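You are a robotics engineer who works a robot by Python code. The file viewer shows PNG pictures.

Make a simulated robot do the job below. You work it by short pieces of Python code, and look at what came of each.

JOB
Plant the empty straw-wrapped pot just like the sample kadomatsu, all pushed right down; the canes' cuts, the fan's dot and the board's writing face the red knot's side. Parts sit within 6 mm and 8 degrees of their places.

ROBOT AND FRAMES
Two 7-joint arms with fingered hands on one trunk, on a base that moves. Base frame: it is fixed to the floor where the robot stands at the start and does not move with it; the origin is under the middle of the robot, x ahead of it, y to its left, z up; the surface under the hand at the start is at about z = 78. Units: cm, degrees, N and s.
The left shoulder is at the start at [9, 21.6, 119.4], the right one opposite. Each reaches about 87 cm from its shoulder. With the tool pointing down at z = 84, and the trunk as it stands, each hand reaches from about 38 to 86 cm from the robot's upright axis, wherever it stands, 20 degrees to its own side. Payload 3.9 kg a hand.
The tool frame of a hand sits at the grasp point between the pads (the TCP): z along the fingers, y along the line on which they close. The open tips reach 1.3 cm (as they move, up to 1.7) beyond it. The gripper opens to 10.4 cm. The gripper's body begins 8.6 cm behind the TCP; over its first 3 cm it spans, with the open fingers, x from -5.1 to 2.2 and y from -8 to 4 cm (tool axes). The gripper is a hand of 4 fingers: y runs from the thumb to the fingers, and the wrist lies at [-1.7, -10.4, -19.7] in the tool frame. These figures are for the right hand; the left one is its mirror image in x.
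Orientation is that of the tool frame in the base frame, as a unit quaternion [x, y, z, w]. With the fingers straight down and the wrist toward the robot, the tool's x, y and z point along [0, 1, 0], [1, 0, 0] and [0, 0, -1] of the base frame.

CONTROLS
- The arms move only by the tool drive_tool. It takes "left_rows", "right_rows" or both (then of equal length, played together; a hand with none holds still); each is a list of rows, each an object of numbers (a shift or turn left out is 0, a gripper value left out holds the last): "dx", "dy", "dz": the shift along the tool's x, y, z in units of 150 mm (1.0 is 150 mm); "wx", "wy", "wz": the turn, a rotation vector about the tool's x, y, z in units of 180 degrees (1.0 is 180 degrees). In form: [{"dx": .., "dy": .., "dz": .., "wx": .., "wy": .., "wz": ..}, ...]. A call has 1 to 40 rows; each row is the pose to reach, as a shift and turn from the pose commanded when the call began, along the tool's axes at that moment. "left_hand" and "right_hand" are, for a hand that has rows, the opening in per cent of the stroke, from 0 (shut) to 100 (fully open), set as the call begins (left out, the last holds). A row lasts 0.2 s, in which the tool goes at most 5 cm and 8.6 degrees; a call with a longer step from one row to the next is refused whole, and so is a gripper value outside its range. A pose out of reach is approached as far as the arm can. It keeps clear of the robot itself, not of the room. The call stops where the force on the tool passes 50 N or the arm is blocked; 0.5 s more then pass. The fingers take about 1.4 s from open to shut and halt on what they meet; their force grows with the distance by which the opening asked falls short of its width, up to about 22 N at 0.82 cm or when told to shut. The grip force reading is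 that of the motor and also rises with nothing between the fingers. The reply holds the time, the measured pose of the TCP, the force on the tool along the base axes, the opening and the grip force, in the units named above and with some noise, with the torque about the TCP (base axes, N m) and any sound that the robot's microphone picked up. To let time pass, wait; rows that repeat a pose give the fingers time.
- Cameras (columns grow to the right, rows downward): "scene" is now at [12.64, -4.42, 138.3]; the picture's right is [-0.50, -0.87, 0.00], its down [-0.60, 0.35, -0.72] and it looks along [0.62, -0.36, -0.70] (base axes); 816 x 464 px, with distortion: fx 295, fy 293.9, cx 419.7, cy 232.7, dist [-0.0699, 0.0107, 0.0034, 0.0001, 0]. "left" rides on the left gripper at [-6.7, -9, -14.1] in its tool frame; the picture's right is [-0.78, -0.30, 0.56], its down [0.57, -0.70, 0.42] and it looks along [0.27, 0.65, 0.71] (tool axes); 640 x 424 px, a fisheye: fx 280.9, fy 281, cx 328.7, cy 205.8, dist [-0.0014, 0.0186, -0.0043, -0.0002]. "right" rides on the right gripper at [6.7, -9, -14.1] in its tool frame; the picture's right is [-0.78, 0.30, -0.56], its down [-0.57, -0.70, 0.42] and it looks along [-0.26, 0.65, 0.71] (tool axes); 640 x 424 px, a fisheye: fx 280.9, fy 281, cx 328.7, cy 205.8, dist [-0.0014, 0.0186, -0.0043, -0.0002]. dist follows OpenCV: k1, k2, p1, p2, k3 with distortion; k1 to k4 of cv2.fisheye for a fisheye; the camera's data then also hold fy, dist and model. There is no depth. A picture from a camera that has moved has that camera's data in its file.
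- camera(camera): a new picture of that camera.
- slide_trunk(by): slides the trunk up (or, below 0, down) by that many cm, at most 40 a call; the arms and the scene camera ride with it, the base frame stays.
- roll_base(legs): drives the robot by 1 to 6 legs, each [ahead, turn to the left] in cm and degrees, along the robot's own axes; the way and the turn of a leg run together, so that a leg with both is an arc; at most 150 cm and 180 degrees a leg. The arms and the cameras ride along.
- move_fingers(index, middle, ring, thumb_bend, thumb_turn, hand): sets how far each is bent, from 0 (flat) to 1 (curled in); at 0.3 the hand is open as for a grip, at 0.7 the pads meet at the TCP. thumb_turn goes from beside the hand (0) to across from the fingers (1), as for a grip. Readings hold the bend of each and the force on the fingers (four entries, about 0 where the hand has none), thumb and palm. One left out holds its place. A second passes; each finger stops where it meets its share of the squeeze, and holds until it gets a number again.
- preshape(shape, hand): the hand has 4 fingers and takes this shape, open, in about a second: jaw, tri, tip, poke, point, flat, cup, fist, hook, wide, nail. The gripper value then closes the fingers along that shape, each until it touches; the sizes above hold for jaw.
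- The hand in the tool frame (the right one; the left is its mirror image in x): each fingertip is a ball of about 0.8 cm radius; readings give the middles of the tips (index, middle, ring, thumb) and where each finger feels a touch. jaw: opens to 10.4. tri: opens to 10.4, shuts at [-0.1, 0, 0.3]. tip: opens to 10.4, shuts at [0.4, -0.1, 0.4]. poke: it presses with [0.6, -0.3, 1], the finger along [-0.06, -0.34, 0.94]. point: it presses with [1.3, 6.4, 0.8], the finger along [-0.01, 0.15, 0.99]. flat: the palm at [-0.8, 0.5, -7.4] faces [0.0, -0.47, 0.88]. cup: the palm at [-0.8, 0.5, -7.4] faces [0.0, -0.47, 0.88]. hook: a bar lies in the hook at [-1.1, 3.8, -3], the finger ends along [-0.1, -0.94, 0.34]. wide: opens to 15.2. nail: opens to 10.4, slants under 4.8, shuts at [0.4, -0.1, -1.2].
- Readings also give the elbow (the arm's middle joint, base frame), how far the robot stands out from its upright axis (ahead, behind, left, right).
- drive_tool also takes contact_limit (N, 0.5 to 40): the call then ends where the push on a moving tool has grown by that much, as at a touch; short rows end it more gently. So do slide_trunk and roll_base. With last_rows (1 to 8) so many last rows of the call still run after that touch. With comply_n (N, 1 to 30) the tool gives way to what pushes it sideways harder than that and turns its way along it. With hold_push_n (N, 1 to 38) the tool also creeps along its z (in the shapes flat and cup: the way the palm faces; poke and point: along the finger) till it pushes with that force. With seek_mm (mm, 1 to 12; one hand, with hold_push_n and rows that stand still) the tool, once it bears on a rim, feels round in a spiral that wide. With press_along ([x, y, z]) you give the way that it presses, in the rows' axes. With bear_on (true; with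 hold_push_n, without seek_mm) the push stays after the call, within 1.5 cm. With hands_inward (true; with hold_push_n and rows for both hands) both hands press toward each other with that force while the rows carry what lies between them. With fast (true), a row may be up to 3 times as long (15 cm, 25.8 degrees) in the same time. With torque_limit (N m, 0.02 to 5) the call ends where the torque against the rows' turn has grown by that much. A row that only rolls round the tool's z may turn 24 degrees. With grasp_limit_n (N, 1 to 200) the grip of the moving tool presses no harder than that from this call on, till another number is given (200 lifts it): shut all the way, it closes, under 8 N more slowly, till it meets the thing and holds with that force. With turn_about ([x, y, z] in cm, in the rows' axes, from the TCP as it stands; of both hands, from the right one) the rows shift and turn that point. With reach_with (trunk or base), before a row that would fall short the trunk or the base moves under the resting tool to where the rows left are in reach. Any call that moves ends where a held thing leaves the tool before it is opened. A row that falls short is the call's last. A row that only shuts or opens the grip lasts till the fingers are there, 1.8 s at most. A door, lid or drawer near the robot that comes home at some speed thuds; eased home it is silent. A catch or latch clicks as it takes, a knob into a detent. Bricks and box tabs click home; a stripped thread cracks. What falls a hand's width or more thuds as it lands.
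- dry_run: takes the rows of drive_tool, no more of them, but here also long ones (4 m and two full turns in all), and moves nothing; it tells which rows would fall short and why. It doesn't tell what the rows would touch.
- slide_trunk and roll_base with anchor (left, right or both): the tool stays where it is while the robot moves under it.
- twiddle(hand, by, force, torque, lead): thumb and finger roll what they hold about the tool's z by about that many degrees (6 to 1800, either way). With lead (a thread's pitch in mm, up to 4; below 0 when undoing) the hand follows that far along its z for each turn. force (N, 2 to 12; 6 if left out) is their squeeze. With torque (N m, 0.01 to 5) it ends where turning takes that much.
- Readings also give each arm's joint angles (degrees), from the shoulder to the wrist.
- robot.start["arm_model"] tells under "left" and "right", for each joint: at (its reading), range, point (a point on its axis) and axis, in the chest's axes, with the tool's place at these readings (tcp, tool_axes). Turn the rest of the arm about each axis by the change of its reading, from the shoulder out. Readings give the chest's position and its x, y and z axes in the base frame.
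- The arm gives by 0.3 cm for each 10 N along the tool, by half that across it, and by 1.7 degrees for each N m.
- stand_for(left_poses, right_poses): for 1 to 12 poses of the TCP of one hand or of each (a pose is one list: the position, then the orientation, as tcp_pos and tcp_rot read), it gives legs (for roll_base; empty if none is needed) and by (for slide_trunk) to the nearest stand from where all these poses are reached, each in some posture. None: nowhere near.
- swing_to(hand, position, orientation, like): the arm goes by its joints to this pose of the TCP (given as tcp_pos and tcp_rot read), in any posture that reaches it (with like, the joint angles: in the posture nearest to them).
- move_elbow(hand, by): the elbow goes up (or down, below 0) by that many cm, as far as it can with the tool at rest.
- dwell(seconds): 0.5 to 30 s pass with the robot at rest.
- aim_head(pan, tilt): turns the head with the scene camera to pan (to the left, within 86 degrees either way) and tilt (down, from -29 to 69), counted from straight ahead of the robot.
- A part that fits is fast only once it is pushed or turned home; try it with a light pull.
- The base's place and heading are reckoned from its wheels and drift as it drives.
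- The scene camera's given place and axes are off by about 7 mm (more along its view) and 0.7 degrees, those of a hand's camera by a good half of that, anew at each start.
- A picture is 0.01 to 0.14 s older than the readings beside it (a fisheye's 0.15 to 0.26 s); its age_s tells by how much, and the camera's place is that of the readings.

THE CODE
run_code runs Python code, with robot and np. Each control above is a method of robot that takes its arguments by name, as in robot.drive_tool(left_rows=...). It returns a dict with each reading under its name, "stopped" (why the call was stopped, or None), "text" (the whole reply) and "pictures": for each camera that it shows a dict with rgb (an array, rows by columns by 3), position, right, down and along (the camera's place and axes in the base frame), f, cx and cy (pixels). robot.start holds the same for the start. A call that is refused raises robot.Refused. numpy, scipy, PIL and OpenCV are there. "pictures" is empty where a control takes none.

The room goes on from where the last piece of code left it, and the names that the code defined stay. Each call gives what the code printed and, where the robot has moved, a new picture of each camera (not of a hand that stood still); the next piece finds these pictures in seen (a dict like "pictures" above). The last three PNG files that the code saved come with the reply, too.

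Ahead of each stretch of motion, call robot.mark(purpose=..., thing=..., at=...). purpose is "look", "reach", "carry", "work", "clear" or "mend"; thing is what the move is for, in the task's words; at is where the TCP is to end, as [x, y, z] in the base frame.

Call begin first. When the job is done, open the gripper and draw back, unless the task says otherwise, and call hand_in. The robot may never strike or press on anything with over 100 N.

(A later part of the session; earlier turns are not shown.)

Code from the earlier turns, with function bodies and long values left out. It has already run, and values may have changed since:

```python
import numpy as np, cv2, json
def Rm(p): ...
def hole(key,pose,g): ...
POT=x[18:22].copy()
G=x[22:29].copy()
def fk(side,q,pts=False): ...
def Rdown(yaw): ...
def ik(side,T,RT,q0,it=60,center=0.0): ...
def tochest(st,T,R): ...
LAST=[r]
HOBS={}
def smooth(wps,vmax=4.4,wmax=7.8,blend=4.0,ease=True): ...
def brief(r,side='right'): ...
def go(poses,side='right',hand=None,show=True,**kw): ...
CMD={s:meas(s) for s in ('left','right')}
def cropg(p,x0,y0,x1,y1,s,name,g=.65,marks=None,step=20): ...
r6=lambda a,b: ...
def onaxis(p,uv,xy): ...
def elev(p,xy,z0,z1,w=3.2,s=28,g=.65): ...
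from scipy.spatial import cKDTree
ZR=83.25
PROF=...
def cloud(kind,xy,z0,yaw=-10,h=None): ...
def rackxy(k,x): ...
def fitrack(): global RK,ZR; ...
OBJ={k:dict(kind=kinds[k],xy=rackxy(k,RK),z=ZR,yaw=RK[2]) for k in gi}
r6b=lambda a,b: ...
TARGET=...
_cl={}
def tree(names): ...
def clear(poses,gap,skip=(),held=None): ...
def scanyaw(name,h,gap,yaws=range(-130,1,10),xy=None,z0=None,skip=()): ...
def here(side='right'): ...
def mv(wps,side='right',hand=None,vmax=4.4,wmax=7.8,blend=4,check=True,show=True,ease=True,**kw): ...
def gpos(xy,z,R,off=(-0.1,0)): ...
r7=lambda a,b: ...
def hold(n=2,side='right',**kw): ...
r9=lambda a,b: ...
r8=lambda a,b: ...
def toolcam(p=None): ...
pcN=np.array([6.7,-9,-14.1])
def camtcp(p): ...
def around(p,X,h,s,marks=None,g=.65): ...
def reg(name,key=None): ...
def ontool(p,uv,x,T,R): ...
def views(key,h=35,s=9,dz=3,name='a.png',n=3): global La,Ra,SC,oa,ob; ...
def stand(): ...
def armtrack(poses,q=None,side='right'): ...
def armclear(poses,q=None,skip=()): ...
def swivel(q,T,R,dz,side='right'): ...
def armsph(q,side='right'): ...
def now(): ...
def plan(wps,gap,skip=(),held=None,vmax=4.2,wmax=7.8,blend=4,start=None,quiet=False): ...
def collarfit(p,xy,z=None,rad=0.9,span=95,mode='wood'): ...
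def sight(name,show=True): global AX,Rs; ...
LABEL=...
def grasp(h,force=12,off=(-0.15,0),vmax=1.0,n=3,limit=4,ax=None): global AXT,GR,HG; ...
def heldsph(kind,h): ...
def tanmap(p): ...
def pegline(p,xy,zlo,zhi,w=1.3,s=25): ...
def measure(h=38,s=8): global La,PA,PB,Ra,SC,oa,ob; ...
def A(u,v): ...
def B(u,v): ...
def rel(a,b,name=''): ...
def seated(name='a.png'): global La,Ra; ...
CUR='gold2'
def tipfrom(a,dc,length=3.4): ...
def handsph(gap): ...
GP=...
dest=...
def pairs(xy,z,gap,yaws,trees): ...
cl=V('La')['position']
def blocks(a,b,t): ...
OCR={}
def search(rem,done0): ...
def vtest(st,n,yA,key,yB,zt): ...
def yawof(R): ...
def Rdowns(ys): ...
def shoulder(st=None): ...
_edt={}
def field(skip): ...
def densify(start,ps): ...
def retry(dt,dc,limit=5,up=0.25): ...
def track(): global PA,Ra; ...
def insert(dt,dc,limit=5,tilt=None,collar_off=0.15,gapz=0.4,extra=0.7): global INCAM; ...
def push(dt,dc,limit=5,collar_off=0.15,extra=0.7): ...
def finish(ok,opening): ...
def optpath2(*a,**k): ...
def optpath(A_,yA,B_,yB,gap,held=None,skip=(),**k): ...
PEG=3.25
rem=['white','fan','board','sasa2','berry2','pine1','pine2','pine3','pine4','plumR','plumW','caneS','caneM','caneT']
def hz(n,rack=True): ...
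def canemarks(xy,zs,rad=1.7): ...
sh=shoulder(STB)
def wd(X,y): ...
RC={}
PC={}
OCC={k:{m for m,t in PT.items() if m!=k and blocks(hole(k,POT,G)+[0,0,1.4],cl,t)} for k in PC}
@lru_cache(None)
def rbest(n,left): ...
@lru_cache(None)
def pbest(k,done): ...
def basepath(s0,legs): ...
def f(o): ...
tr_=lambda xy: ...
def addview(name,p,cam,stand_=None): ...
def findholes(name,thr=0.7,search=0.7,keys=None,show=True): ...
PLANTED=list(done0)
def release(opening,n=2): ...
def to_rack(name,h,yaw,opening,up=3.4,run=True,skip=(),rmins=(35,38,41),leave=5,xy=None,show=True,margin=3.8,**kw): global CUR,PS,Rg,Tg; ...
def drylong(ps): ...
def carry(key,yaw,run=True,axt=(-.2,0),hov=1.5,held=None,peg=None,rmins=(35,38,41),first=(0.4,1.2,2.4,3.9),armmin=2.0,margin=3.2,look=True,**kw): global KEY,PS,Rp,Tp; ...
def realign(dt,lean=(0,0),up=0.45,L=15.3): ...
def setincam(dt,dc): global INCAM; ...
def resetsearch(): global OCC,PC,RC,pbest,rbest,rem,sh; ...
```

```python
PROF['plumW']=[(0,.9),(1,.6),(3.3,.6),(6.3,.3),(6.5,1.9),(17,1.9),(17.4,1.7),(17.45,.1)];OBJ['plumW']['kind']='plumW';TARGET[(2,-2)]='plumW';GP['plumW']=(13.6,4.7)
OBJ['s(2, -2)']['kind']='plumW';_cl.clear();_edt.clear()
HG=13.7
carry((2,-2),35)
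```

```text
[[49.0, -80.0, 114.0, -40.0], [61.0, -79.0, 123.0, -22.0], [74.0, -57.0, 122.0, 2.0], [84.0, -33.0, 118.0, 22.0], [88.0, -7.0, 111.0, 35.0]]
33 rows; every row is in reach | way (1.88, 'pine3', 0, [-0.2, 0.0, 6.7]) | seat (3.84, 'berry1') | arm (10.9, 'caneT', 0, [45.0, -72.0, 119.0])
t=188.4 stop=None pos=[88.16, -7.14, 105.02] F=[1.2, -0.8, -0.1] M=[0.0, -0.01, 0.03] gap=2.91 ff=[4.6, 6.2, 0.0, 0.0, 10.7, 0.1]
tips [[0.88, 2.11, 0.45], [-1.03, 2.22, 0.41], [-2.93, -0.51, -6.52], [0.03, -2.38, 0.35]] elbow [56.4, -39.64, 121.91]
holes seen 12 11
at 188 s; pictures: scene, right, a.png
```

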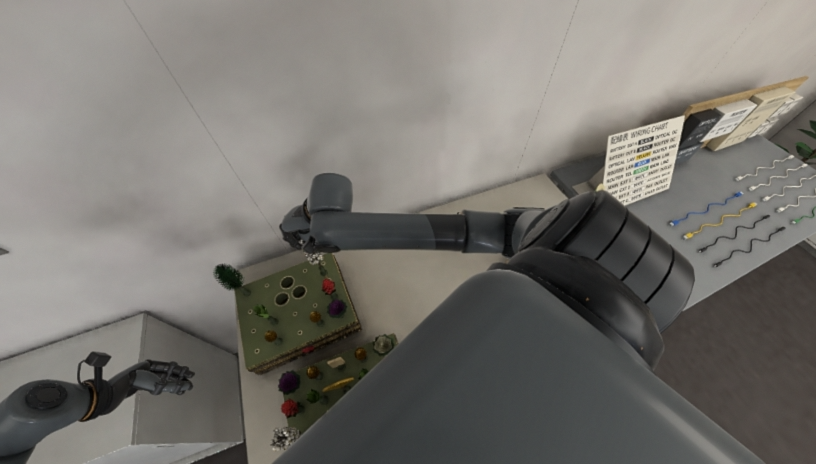

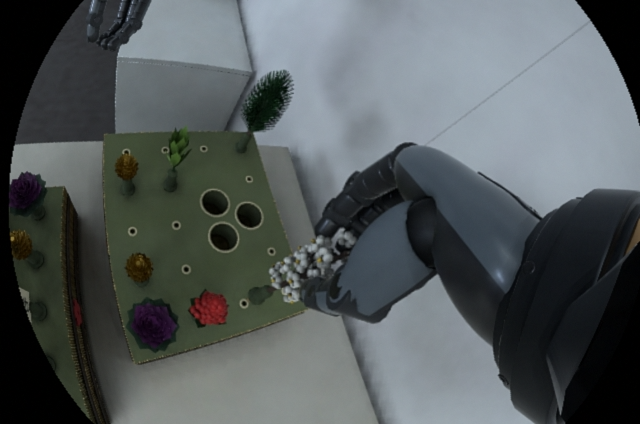

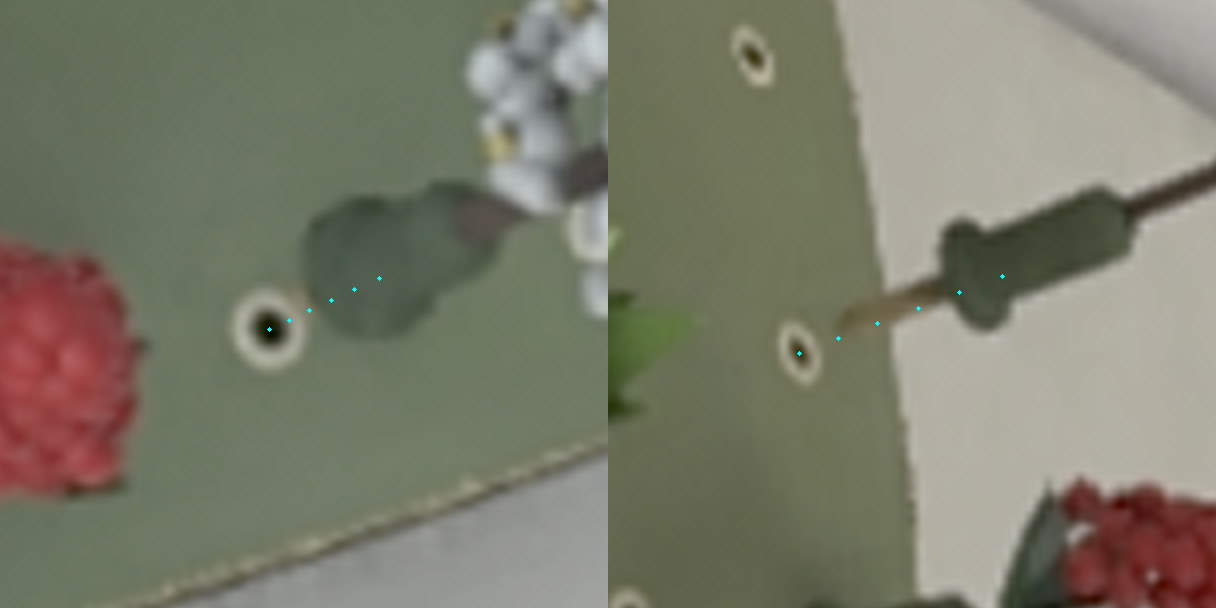

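```python
dt=rel((290,307),(838,330),'tip');dc=rel((370,268),(976,274),'collar')
dt[:2]=(dt[:2]*.6+dc[:2]*.4)
finish(insert(dt,dc,limit=3.5),47)
```

```text
tip [0.08 0.16 1.16] [0.02, 0.02]
collar [0.14 0.17 4.55] [0.01, 0.01]
second look: tip [ 0.06 -0.    0.56] collar [0.09 0.01 3.96] 12
stopped [87.91, -7.3, 100.63] F=[1.2, -0.1, 1.0] M=[-0.03, -0.01, -0.01] gap=2.97 ff=[4.7, 6.3, 0.0, 0.0, 11.0, 0.0] | tip [-0.06  0.01 -3.3 ] collar [-0.04  0.03  0.1 ]
open 4.89 [-0.4, 0.5, 0.1]
at 194 s; pictures: scene, right, a.png
```

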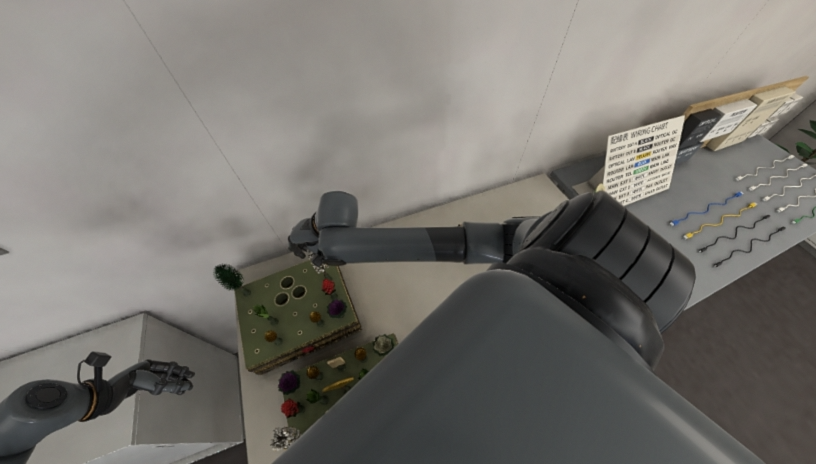

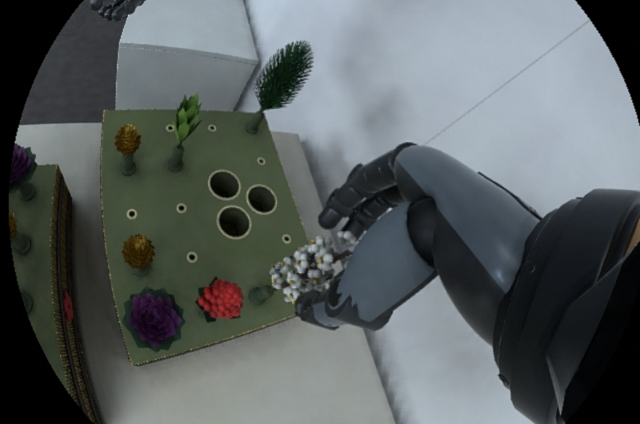

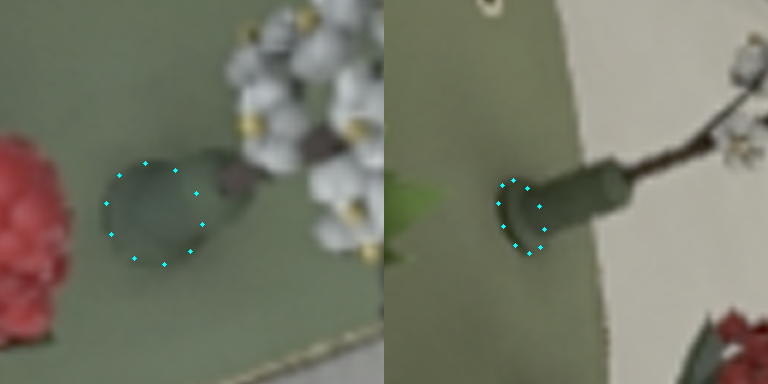

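```python
resetsearch()
to_rack('pine3',12.8,-42,52,leave=7,up=3.4)
```

```text
0.6732406623032683
('pine3', 2.0, -40, (3, 1), 2.2, -10, '', '')
('sasa2', 2.2, -24, (1, -1), 1.6, 40, '', '')
('pine2', 0.8, -64, (3, -2), 2.2, 60, '', '')
('board', 2.2, -12, (0, 0), 1.9, -9, '', 'L hidden')
('fan', 2.1, -12, (1, 0), 2.2, -9, '', '')
('white', 2.2, -80, (0, 2), 2.2, 30, '', '')
('berry2', 1.4, -24, (1, 2), 1.9, 30, '', '')
('plumR', 2.0, -40, (2, 2), 1.3, 80, '', '')
('caneS', 2.2, -34, 'cR', 1.8, -31, '', 'L hidden')
('pine1', 1.8, 56, (3, -1), 1.6, 20, '', '')
('caneM', 2.2, 10, 'cL', 2.2, 13, '', '')
('caneT', 2.2, -12, 'cB', 1.3, -9, 'R hidden', 'L hidden')
[[88.0, -7.0, 109.0, 35.0], [85.0, -30.0, 113.0, 23.0], [77.0, -49.0, 116.0, 5.0], [61.0, -63.0, 121.0, -21.0], [50.0, -74.0, 116.0, -42.0]]
30 rows; every row is in reach | leave (3.85, 'berry1') | way (2.09, 'caneT', 74) | grip (1.8, 'pine2') | arm (10.9, 'caneT', 30)
t=200.8 stop=None pos=[50.03, -74.73, 99.81] F=[-0.9, 0.7, -0.3] M=[0.0, -0.02, -0.04] gap=5.27 ff=[0.1, 0.0, 0.0, 0.1, 0.1, 0.1]
collar [ 50.39 -74.51] vs model [ 0.28 -0.  ] fit 0.011 cam tcp [ 50.22 -74.76  99.81]
at 201 s; pictures: scene, right, a.png
```

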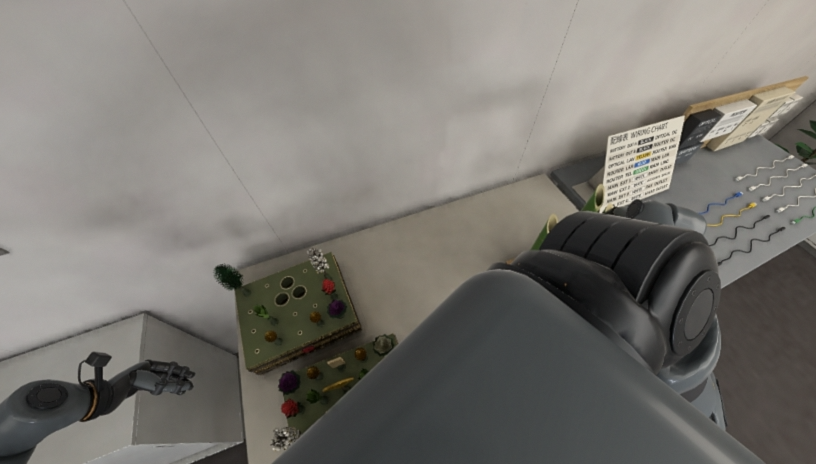

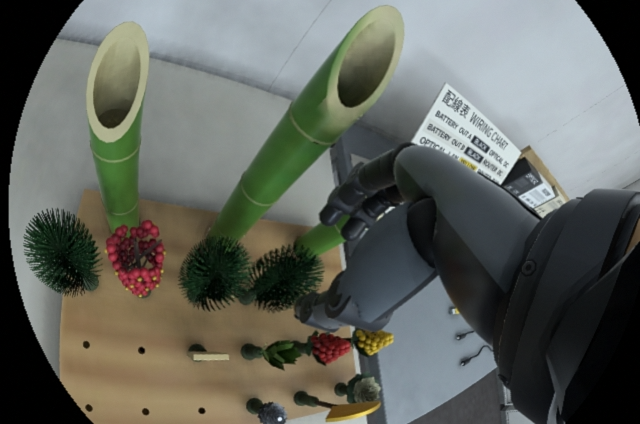

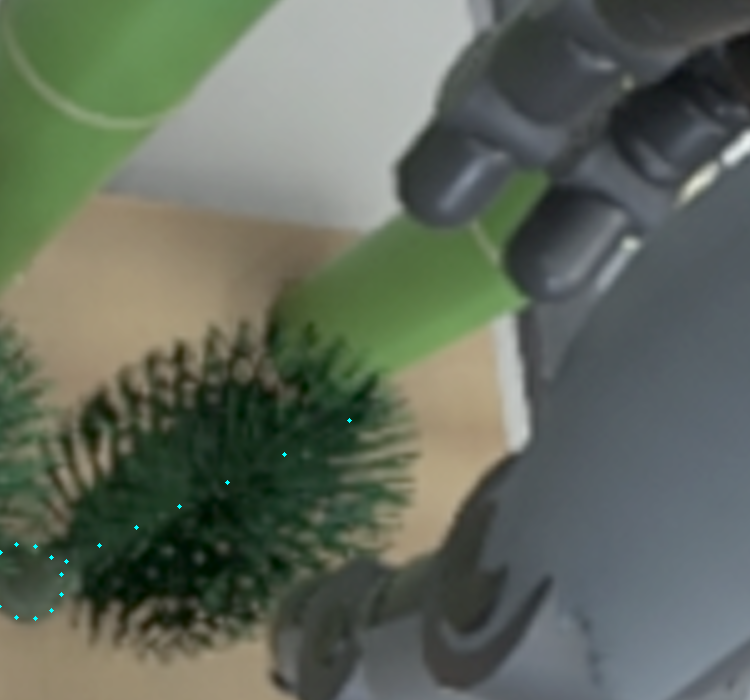

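```python
addview('RsP3',Rs,'right')
ok=grasp(12.6,ax=AX*.6+OBJ['pine3']['xy']*.4,n=4,limit=3)
def gripok():
    f=LAST[0]['right_finger forces'];return min(f[0],f[1])>1.5 and f[4]>4 and np.linalg.norm(LAST[0]['right_mean force'])<2.5
if ok and gripok():
    HG=LAST[0]['right_tcp_pos'][2]-ZR;carry((3,1),8)
```

```text
t=203.0 stop=None pos=[50.43, -74.15, 95.98] F=[0.4, -0.5, 0.2] M=[0.0, 0.02, 0.0] gap=5.27 ff=[0.0, 0.0, 0.0, 0.0, 0.0, 0.0]
t=204.7 stop=None pos=[50.42, -74.15, 95.99] F=[0.4, -0.6, 1.3] M=[0.03, 0.02, 0.01] gap=3.89 ff=[3.4, 3.5, 0.0, 0.0, 6.8, 0.1] mean [-0.16, 0.15, 0.26]
tips [[0.9, 2.42, 0.35], [-1.18, 2.86, 0.38], [-2.99, -0.72, -5.98], [0.03, -2.78, 0.28]] touch [[0.57, 1.9, 0.52], [-1.04, 2.15, 0.45], None, [-0.15, -2.19, 0.53]]
[[50.0, -74.0, 127.0, -42.0], [69.0, -61.0, 135.0, -28.0], [87.0, -41.0, 132.0, -16.0], [93.0, -16.0, 125.0, -4.0], [97.0, 8.0, 116.0, 8.0]]
40 rows; every row is in reach | way (0.68, 'pine4', 107, [-0.2, 0.0, 4.3]) | seat (1.4, 'pine4') | arm (10.5, 'caneT', 0, [46.0, -65.0, 117.0])
t=213.7 stop=None pos=[96.53, 8.49, 104.5] F=[-0.4, 0.0, -1.0] M=[-0.02, 0.02, 0.0] gap=3.77 ff=[1.5, 1.9, 0.0, 0.0, 3.3, 0.0]
tips [[0.9, 2.3, 0.36], [-1.12, 2.7, 0.42], [-2.94, -0.65, -5.81], [-0.1, -2.81, 0.27]] elbow [69.76, -24.9, 128.17]
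holes seen 10 10
at 214 s; pictures: scene, right, a.png
```

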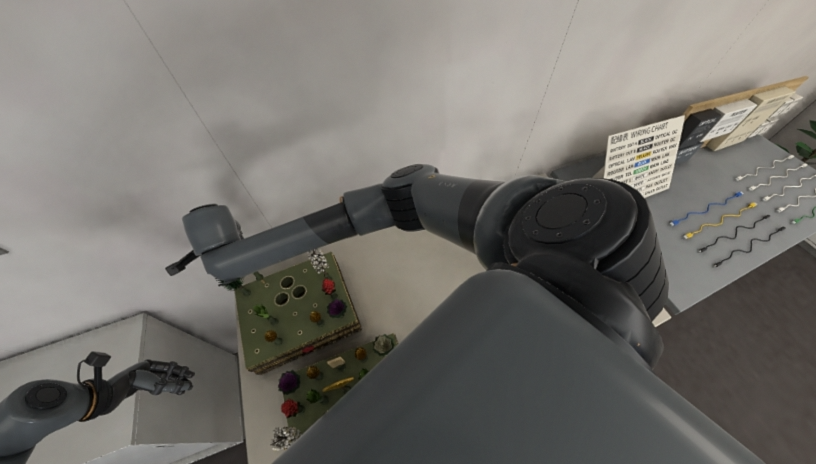

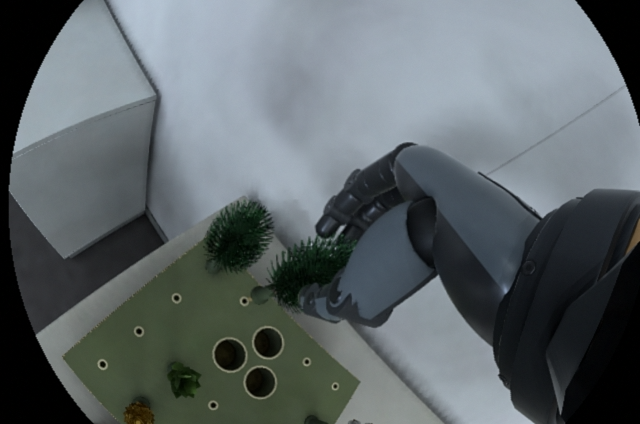

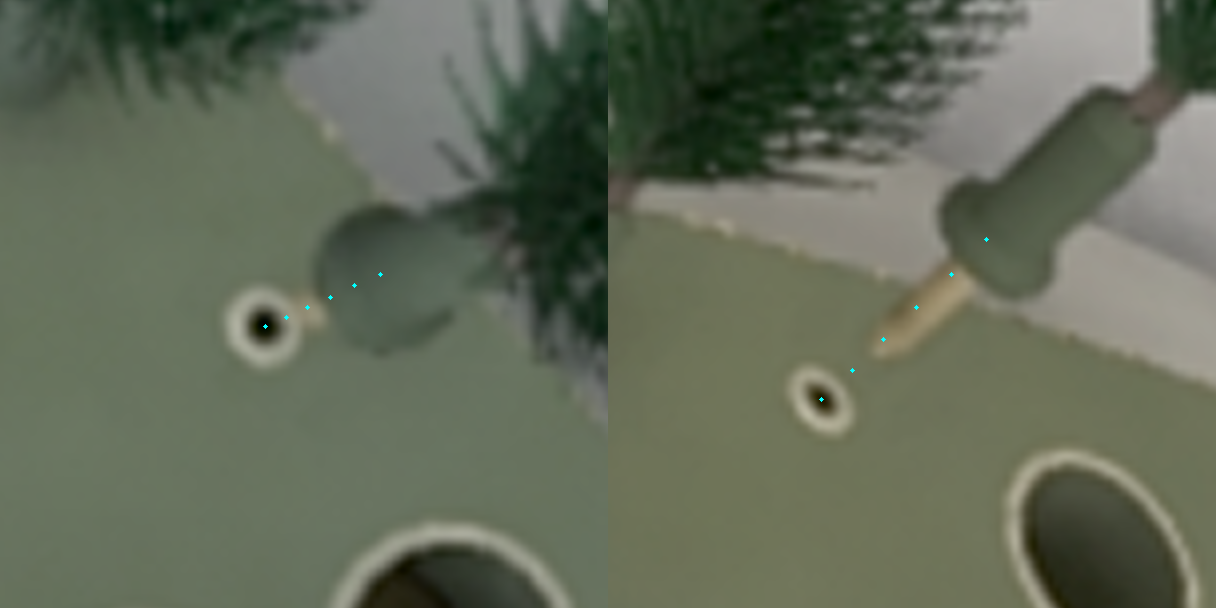

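```python
dt=rel((297,317),(870,358),'tip');dc=rel((385,279),(998,238),'collar')
dt[:2]=(dt[:2]*.5+dc[:2]*.5)
finish(insert(dt,dc,limit=3),52)
```

```text
tip [-0.04 -0.06  1.47] [0.0, 0.0]
collar [-0.08 -0.07  5.18] [0.0, 0.0]
second look: tip [0.18 0.01 0.38] collar [ 0.16 -0.    4.08] 10
stopped [96.44, 8.56, 102.82] F=[-0.6, 1.0, 1.0] M=[-0.01, 0.03, 0.0] gap=3.75 ff=[1.6, 2.2, 0.0, 0.0, 3.8, 0.0] | tip [-0.07  0.13 -0.42] collar [-0.09  0.11  3.28]
holes seen 10 10
at 216 s; pictures: scene, right, a.png
```

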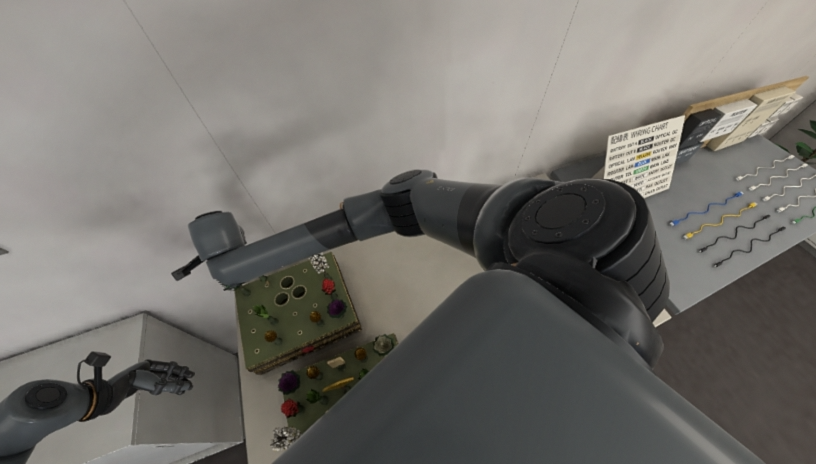

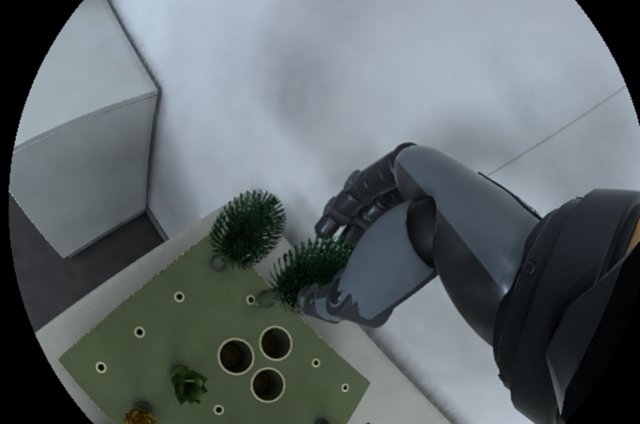

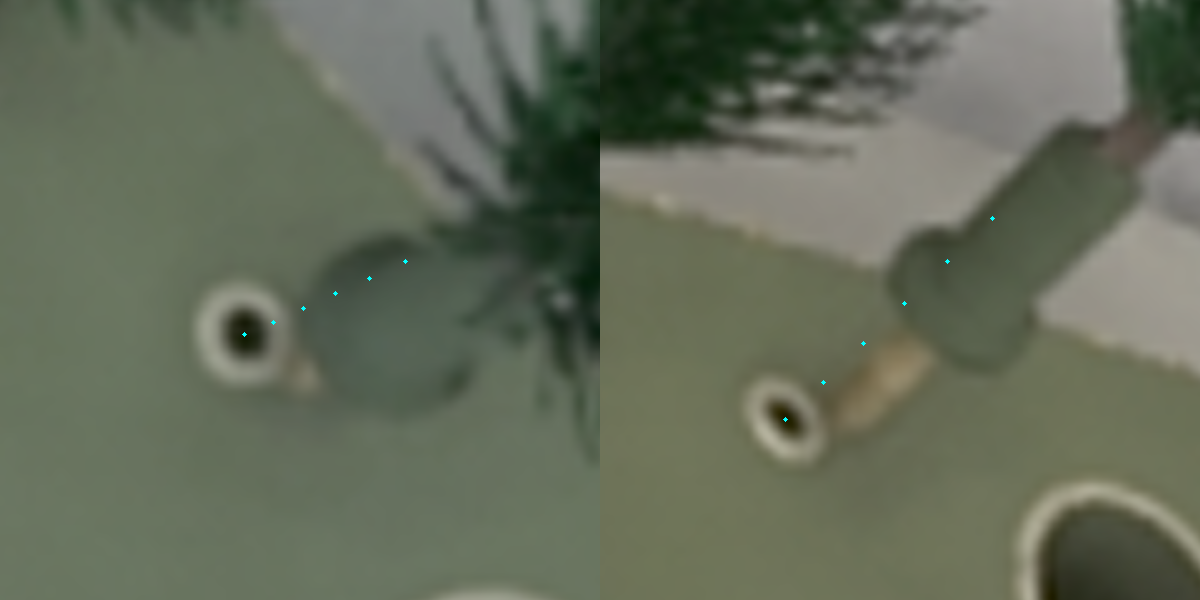

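```python
dt=rel((287,381),(826,428),'tip');dc=rel((384,326),(962,300),'collar')
pred=[PA['position']+Rm(PA)@c-hole(KEY,POT,G) for c in INCAM];print('tracked',pred)
robot.mark(purpose='mend',thing='firm up the grip on the pine',at=[float(v) for v in CMD['right'][0]])
r=hold(3,right_hand=0,grasp_limit_n=14);print(brief(r),r['right_touch'],r['right_fingertips'])
realign(dt,pred[0][:2]-dt[:2],up=0.4,L=15.5)
print(brief(LAST[0]))
```

```text
tip [-0.05 -0.72 -0.09] [0.05, 0.05]
collar [-0.12 -0.54  3.44] [0.01, 0.01]
tracked [array([-0.07,  0.13, -0.42]), array([-0.09,  0.11,  3.28])]
t=217.0 stop=None pos=[96.4, 8.55, 102.87] F=[-0.3, 0.6, 1.5] M=[0.01, 0.03, -0.02] gap=3.5 ff=[1.6, 2.3, 0.1, 0.0, 4.6, 0.1] [[0.58, 1.82, 0.59], [-1.14, 2.27, 0.56], None, [-0.25, -2.11, 0.66]] [[0.97, 2.28, 0.35], [-1.08, 2.67, 0.3], [-2.94, -0.65, -5.81], [-0.1, -2.81, 0.27]]
holes seen 10 9
t=218.2 stop=None pos=[96.62, 8.35, 103.02] F=[-0.4, 0.4, -1.0] M=[-0.02, -0.01, 0.0] gap=3.45 ff=[1.5, 2.1, 0.1, 0.1, 3.7, 0.0]
at 218 s; pictures: scene, right, a.png
```

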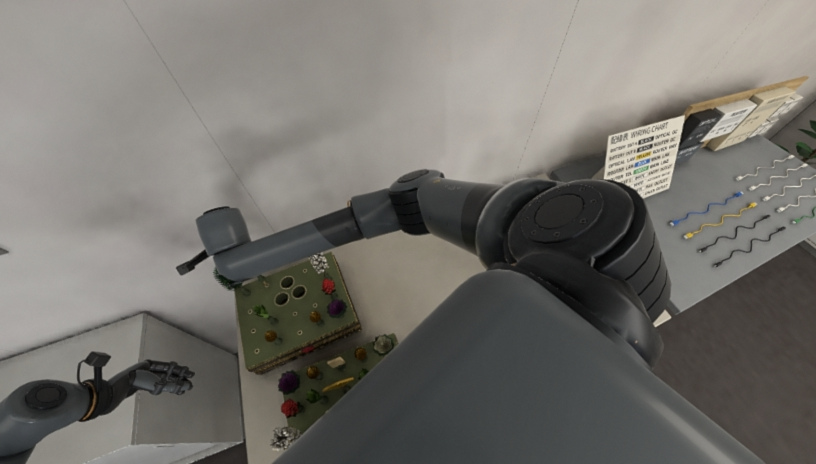

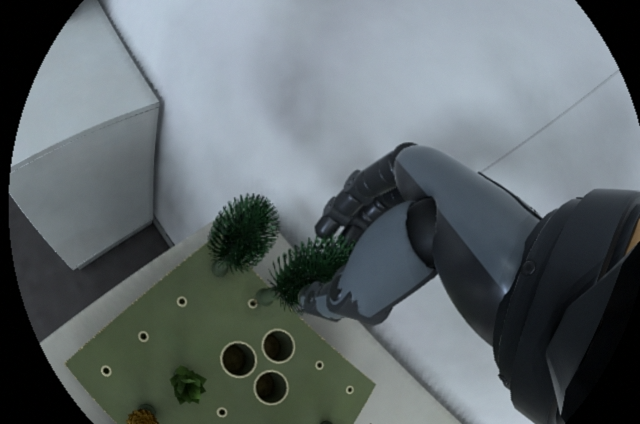

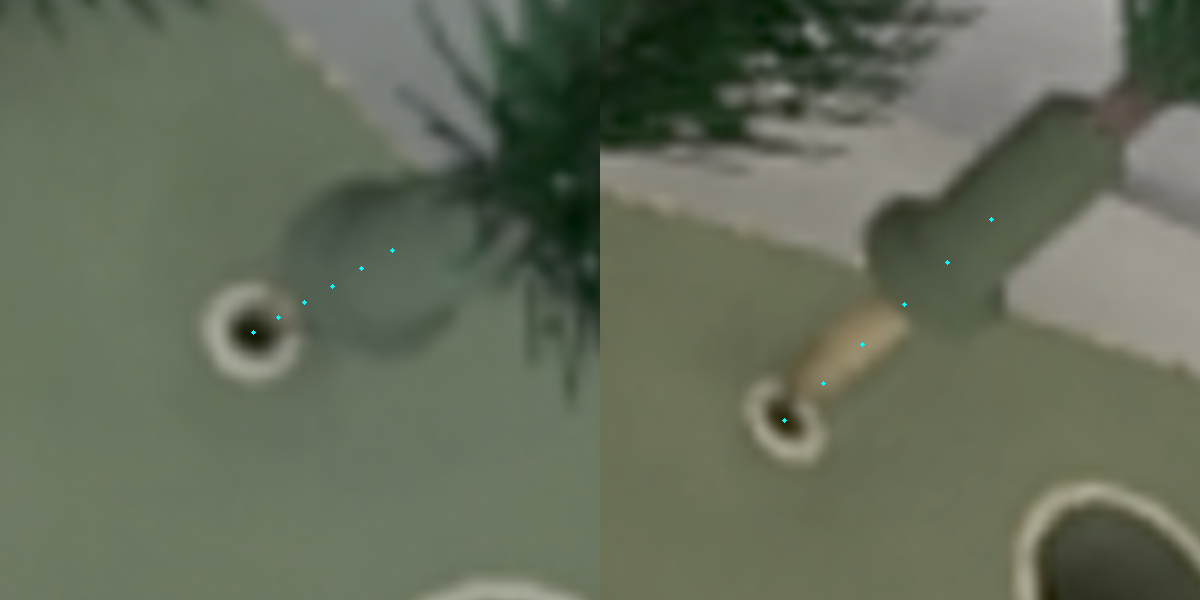

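```python
dt=rel((275,315),(785,403),'tip');dc=rel((370,266),(937,266),'collar')
dt[:2]=dt[:2]*.6+dc[:2]*.4;setincam(dt,dc)
def servo(dt,dc,tol=0.075,ztip=0.2,n=2):
    for i in range(n):
        if np.hypot(*dt[:2])<tol and dt[2]<ztip+0.3: break
        T,R=CMD['right'];d=np.r_[dt[:2],max(0,dt[2]-ztip)]
        go([(T-d*.6,R),(T-d,R)],show=False);dt,dc=track();print('  step: tip',dt)
    return dt,dc
def push(dt,dc,limit=2.5,collar_off=0.15,extra=0.7,gain=1.0):
    T,R=CMD['right'];d=np.array([dt[0],dt[1],0])*gain*(np.hypot(*dt[:2])>0.075);depth=dc[2]-collar_off
    ps=[(T-d-[0,0,.1],R)]
    zs=list(np.arange(.28,1.0,.18))+list(np.arange(1.25,depth-.3,.45))+list(np.arange(depth-.2,depth+extra+.01,.22))
    r=go(ps+[(T-d-[0,0,z],R) for z in zs],contact_limit=limit,show=False)
    dt,dc=track();print('stopped' if r['stopped'] else 'ran out',brief(r).split('pos=')[1],'| tip',dt,'collar',dc)
    if r['stopped'] and dt[2]<-0.8 and dc[2]-collar_off>0.2:   # in the hole, held by friction only: go on
        T,R=CMD['right'];depth=dc[2]-collar_off
        r=go([(T-[0,0,z],R) for z in np.arange(.25,depth+extra,.3)],contact_limit=5,show=False);dt,dc=track();print('  on:',r['right_wrist_force'],'collar',dc)
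    return abs(dc[2]-collar_off)<0.25 and r['stopped'] is not None
def insert(dt,dc,limit=2.5,collar_off=0.15,gapz=0.3,extra=0.7):
    setincam(dt,dc);T,R=CMD['right']
    robot.mark(purpose='work',thing='push the '+LABEL[CUR]+' right down into its hole',at=[float(v) for v in T-[dt[0],dt[1],dc[2]]])
    T1=T-[dt[0],dt[1],0];d0=max(0,dt[2]-gapz);n=max(2,int(np.ceil(np.linalg.norm(T1-T)/0.5)))
    go([(T+(T1-T)*i/n-[0,0,d0*.55*i/n],R) for i in range(1,n+1)]+[(T1-[0,0,d0*.85],R),(T1-[0,0,d0],R)],show=False)
    dt,dc=track();print('second look: tip',dt,len(HOBS['Ra']));dt,dc=servo(dt,dc,tol=0.09)
    return push(dt,dc,limit,collar_off,extra)
robot.mark(purpose='work',thing='push the pine right down into its hole',at=[96.4,8.3,99.3])
dt,dc=servo(dt,dc);finish(push(dt,dc),52)
```

```text
tip [ 0.32 -0.12 -0.05] [0.03, 0.03]
collar [ 0.19 -0.12  3.67] [0.02, 0.02]
  step: tip [ 0.13  0.07 -0.09]
  step: tip [-0.14  0.06 -0.14]
stopped [96.29, 8.49, 99.68] F=[0.5, -0.3, 0.8] M=[0.03, -0.02, 0.04] gap=3.54 ff=[1.5, 2.4, 0.0, 0.0, 3.6, 0.0] | tip [ 0.03  0.04 -3.51] collar [-0.05  0.05  0.21]
open 5.41 [-0.2, 0.1, 0.2]
at 225 s; pictures: scene, right, a.png
```

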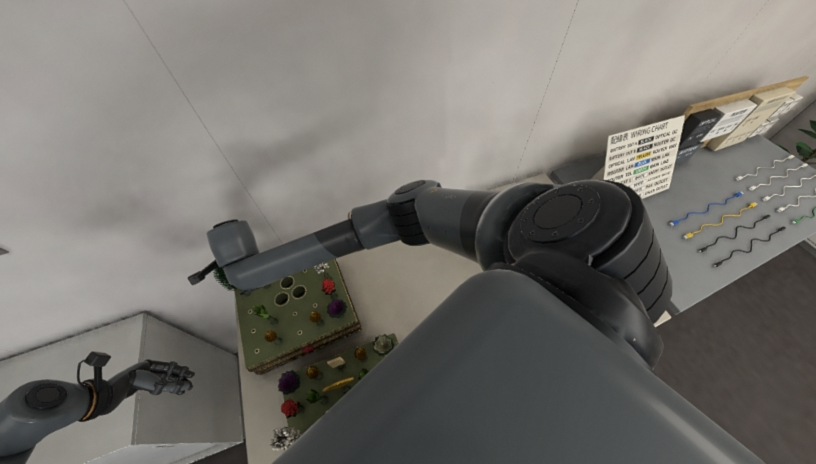

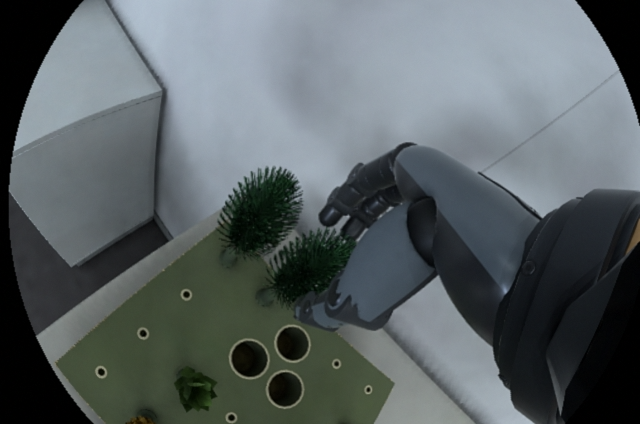

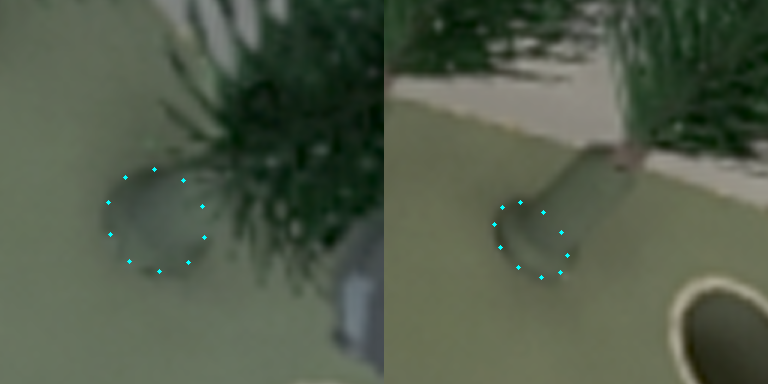

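```python
scanyaw('sasa2',9.0,3.5,yaws=range(-70,1,10))
if to_rack('sasa2',9.0,-30,34,leave=6,up=3.5):
    addview('RsS2',Rs,'right')
```

```text
-70 (0.73, 'berry2', 0, [-1.2, 3.8, -0.7])
-60 (1.25, 'berry2', 0, [-1.2, 3.5, -0.4])
-50 (1.41, 'berry2', 0, [-3.3, 2.7, -3.5])
-40 (1.55, 'berry2', 0, [-3.3, 2.7, -3.5])
-30 (1.94, 'berry2', 0, [-3.3, 2.7, -3.5])
-20 (2.47, 'berry2', 0, [-3.3, 2.3, -3.7])
-10 (2.26, 'pine2', 0, [1.1, 3.6, -3.4])
0 (1.93, 'pine2', 0, [1.1, 3.6, -3.4])
[[96.0, 8.0, 107.0, 8.0], [89.0, -21.0, 111.0, 16.0], [75.0, -47.0, 109.0, 15.0], [51.0, -60.0, 110.0, -8.0], [44.0, -73.0, 101.0, -30.0]]
32 rows; every row is in reach | leave (1.34, 'pine4') | way (2.97, 'pine3', 0) | grip (2.01, 'berry2') | arm (13.1, 'plumW', 0)
t=232.7 stop=None pos=[43.74, -73.06, 95.57] F=[-0.7, 0.4, 0.2] M=[-0.03, 0.02, -0.02] gap=3.4 ff=[0.0, 0.1, 0.0, 0.0, 0.1, 0.0]
collar [ 43.74 -73.07] vs model [-0.01  0.05] fit 0.01 cam tcp [ 43.88 -73.24  95.58]
at 233 s; pictures: scene, right, a.png
```

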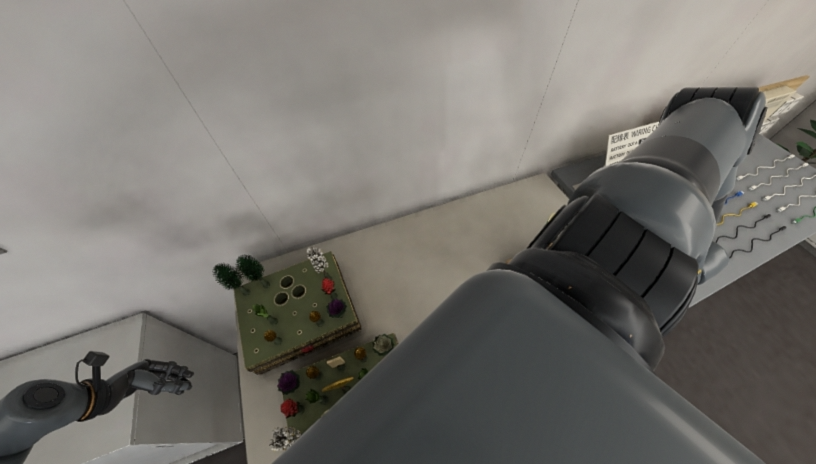

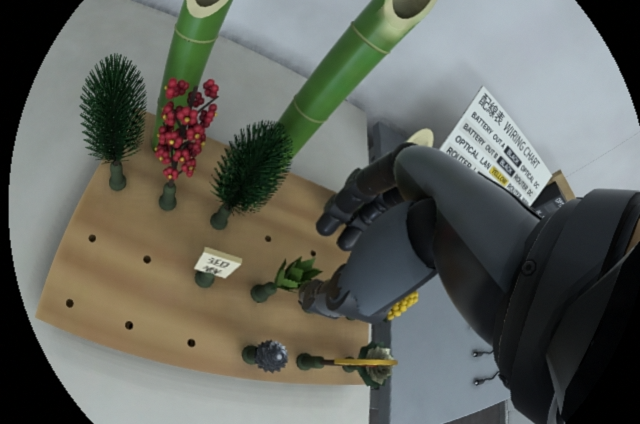

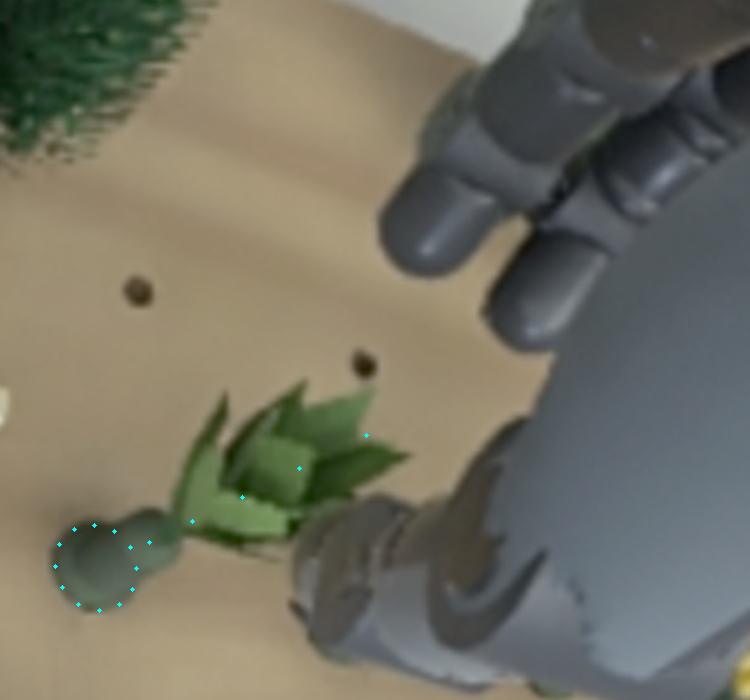

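```python
print(LAST[0]['right_joint angles'],LAST[0]['right_elbow'])
ok=grasp(8.9,ax=(AX+OBJ['sasa2']['xy'])/2,n=4,limit=3)
if ok and gripok():
    HG=LAST[0]['right_tcp_pos'][2]-ZR;carry((1,-1),42)
```

```text
[4.3, 96.1, -120.0, 88.3, 110.2, 56.0, 27.2] [47.92, -53.7, 143.59]
t=234.7 stop=None pos=[43.7, -73.01, 92.29] F=[0.0, 0.7, -0.5] M=[0.02, -0.01, 0.02] gap=3.4 ff=[0.0, 0.1, 0.0, 0.0, 0.0, 0.1]
t=236.4 stop=None pos=[43.7, -73.0, 92.31] F=[0.2, 0.5, 0.1] M=[-0.03, 0.02, 0.01] gap=2.17 ff=[2.7, 5.4, 0.0, 0.0, 7.8, 0.1] mean [0.19, -0.27, 0.37]
tips [[0.82, 1.94, 0.42], [-1.15, 2.01, 0.36], [-2.98, -0.74, -6.04], [0.0, -1.78, 0.27]] touch [[0.56, 1.36, 0.52], [-0.87, 1.49, 0.58], None, [-0.19, -1.27, 0.38]]
[[44.0, -73.0, 110.0, -30.0], [56.0, -62.0, 121.0, -2.0], [74.0, -48.0, 124.0, 28.0], [85.0, -26.0, 125.0, 48.0], [83.0, -1.0, 117.0, 42.0]]
36 rows; right hand would fall short: row 13, 14, 15, 16, 17, 18, 19, 20, 21, 22, 23, 24, 25, 26, 27, 28, 29, 30, 31, 32, 33, 34, 35, 36, 37 (row 13: joint 2 at its end (1 is at the shoulder); short by 2.8 cm and 4.0 degrees; ano | way (2.75, 'plumW', 95, [-3.2, 1.0, -4.2]) | seat (1.86, 'plumW') | arm (14.8, 'fan', 0, [34.0, -69.0, 112.0])
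[[44.0, -73.0, 110.0, -30.0], [62.0, -62.0, 124.0, 2.0], [80.0, -45.0, 129.0, 32.0], [91.0, -15.0, 129.0, 48.0], [83.0, -1.0, 116.0, 42.0]]
38 rows; right hand would fall short: row 13, 14, 15, 16, 17, 18, 19, 20, 21, 22, 23, 24, 25, 26, 27, 28, 29, 30, 31, 32, 33, 34, 35, 36, 37, 38, 39 (row 13: joint 2 at its end (1 is at the shoulder); short by 2.0 cm and 3.0 degr | way (2.75, 'plumW', 101, [-3.2, 1.0, -4.2]) | seat (1.86, 'plumW') | arm (10.1, 'plumW', 42, [79.0, -13.0, 115.0])
[[44.0, -73.0, 108.0, -30.0], [60.0, -66.0, 128.0, 1.0], [76.0, -49.0, 141.0, 28.0], [86.0, -23.0, 148.0, 41.0], [83.0, -1.0, 142.0, 42.0]]
39 rows; right hand would fall short: row 12, 13, 14, 15, 16, 17, 18, 19, 20, 21, 22, 23, 24, 25, 26, 27, 28, 29, 30, 31, 32, 33, 34, 35, 36, 37, 38, 39, 40 (row 12: joint 2 at its end (1 is at the shoulder); short by 3.2 cm and  | way (2.75, 'plumW', 104, [-3.2, 1.0, -4.2]) | seat (1.86, 'plumW') | arm (10.6, 'plumW', 43, [76.0, -11.0, 114.0])
at 236 s; pictures: scene, right
```

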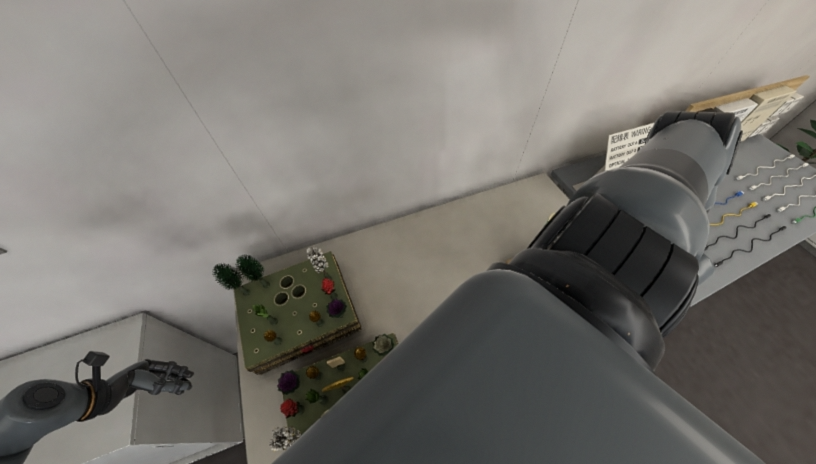

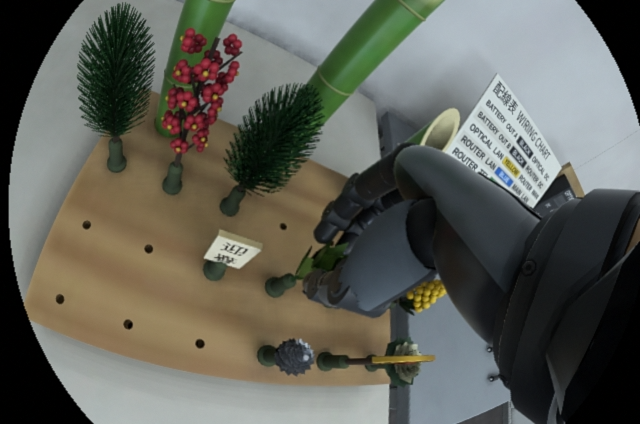

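```python
T,R=now();qn=np.array(LAST[0]['right_joint angles']);print(qn,LAST[0]['right_elbow'])
def manifold(q,T,R,sign,n=260):
    st=stand();t,r_=tochest(st,T,R);q=np.array(q,float);out=[];npv=None
    for i in range(n):
        tt,rr,P,A_=fk('right',q,True);J=np.r_[np.cross(A_,tt-P).T,A_.T*20];nv=np.linalg.svd(J)[2][-1]
        if npv is None: nv*=sign*np.sign(nv[2])
        elif nv@npv<0: nv=-nv
        npv=nv;q,e,mg=ik('right',t,r_,q+nv*2.0);out.append((q.copy(),armsph(q)[1],mg))
        if mg<1.5: break
    return out
for sg in (1,-1):
    m=manifold(qn,T,R,sg);print(sg,len(m))
    for q,el,mg in m[::max(1,len(m)//7)]+[m[-1]]: print('  ',q.round(),el.round())
X=hole((1,-1),POT,G);Rp=Rdown(42);Tp=gpos(X[:2],X[2]+HG+PEG+1.5,Rp,(-.2,0));held=heldsph('sasa',HG)
for via in ([([44,-73,107],-30),([46,-57,107],0),([62,-47,108],25),([80,-30,112],40),([80,-8,116],42)],[([44,-73,113],-30),([52,-59,114],-5),([75,-47,114],15),([82,-22,117],30),([81,-6,117],42)]):
    f=[(T+[0,0,z],R) for z in (.4,1.2,2.4,3.9)];CMD['right']=(T,R)
    ps=f+smooth([f[-1]]+[(np.array(a,float),Rdown(b)) for a,b in via]+[(Tp+[0,0,13],Rp),(Tp,Rp)],4.4,8.2,3.5)
    print(len(ps),drylong(ps)[:170],clear(densify((T,R),ps)[12:],2.4,('sasa2',),held),armclear(ps))
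```

```text
[   2.6   89.7 -118.4   82.8  113.4   55.7   27. ] [47.75, -53.52, 140.15]
1 63
   [   2.   90. -117.   83.  113.   55.   27.] [ 48. -54. 140.]
   [  -9.   92. -103.   83.  110.   52.   25.] [ 46. -54. 141.]
   [-19.  92. -89.  84. 108.  49.  24.] [ 44. -54. 142.]
   [-30.  92. -75.  84. 106.  46.  23.] [ 43. -54. 143.]
   [-41.  91. -61.  84. 103.  43.  21.] [ 41. -54. 143.]
   [-51.  88. -48.  83.  99.  39.  20.] [ 39. -54. 143.]
   [-59.  84. -34.  83.  94.  34.  19.] [ 37. -54. 143.]
   [-65.  79. -23.  83.  88.  29.  19.] [ 34. -53. 143.]
-1 18
   [   4.   90. -120.   83.  114.   56.   27.] [ 48. -54. 140.]
   [   6.   89. -123.   82.  115.   57.   28.] [ 48. -53. 140.]
   [   8.   88. -126.   82.  115.   58.   28.] [ 49. -53. 140.]
   [  10.   87. -129.   82.  116.   58.   29.] [ 49. -53. 139.]
   [  12.   87. -132.   82.  117.   59.   29.] [ 50. -53. 139.]
   [  14.   86. -135.   82.  118.   60.   30.] [ 50. -53. 139.]
   [  16.   85. -138.   81.  119.   61.   30.] [ 50. -53. 138.]
   [  17.   84. -141.   81.  120.   62.   31.] [ 51. -53. 138.]
   [  19.   82. -144.   81.  122.   63.   32.] [ 51. -52. 138.]
   [  20.   82. -146.   81.  122.   64.   32.] [ 51. -52. 137.]
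33 every row is in reach (0.84, 'pine1', 26, [-0.2, 0.0, 9.1]) ((14.8, 'fan', 0, [34.0, -69.0, 112.0]), 'elbow', array([ 63., -40., 157.]), 'q', array([-65., 146.,  42., 115., 163.,  31., -67.]), 'minmargin', 1)
34 right hand would fall short: row 15, 16, 23, 24, 25, 26, 27, 28, 29, 30, 31, 32, 33, 34 (row 15: joint 2 at its end (1 is at the shoulder); short by 2.2 cm and 2.0 degree (2.57, 'plumR', 23, [-0.2, 0.0, 12.3]) ((14.8, 'fan', 0, [34.0, -69.0, 112.0]), 'elbow', array([ 63., -40., 157.]), 'q', array([-65., 146.,  42., 115., 163.,  31., -67.]), 'minmargin', 1)
at 236 s; pictures: scene
```

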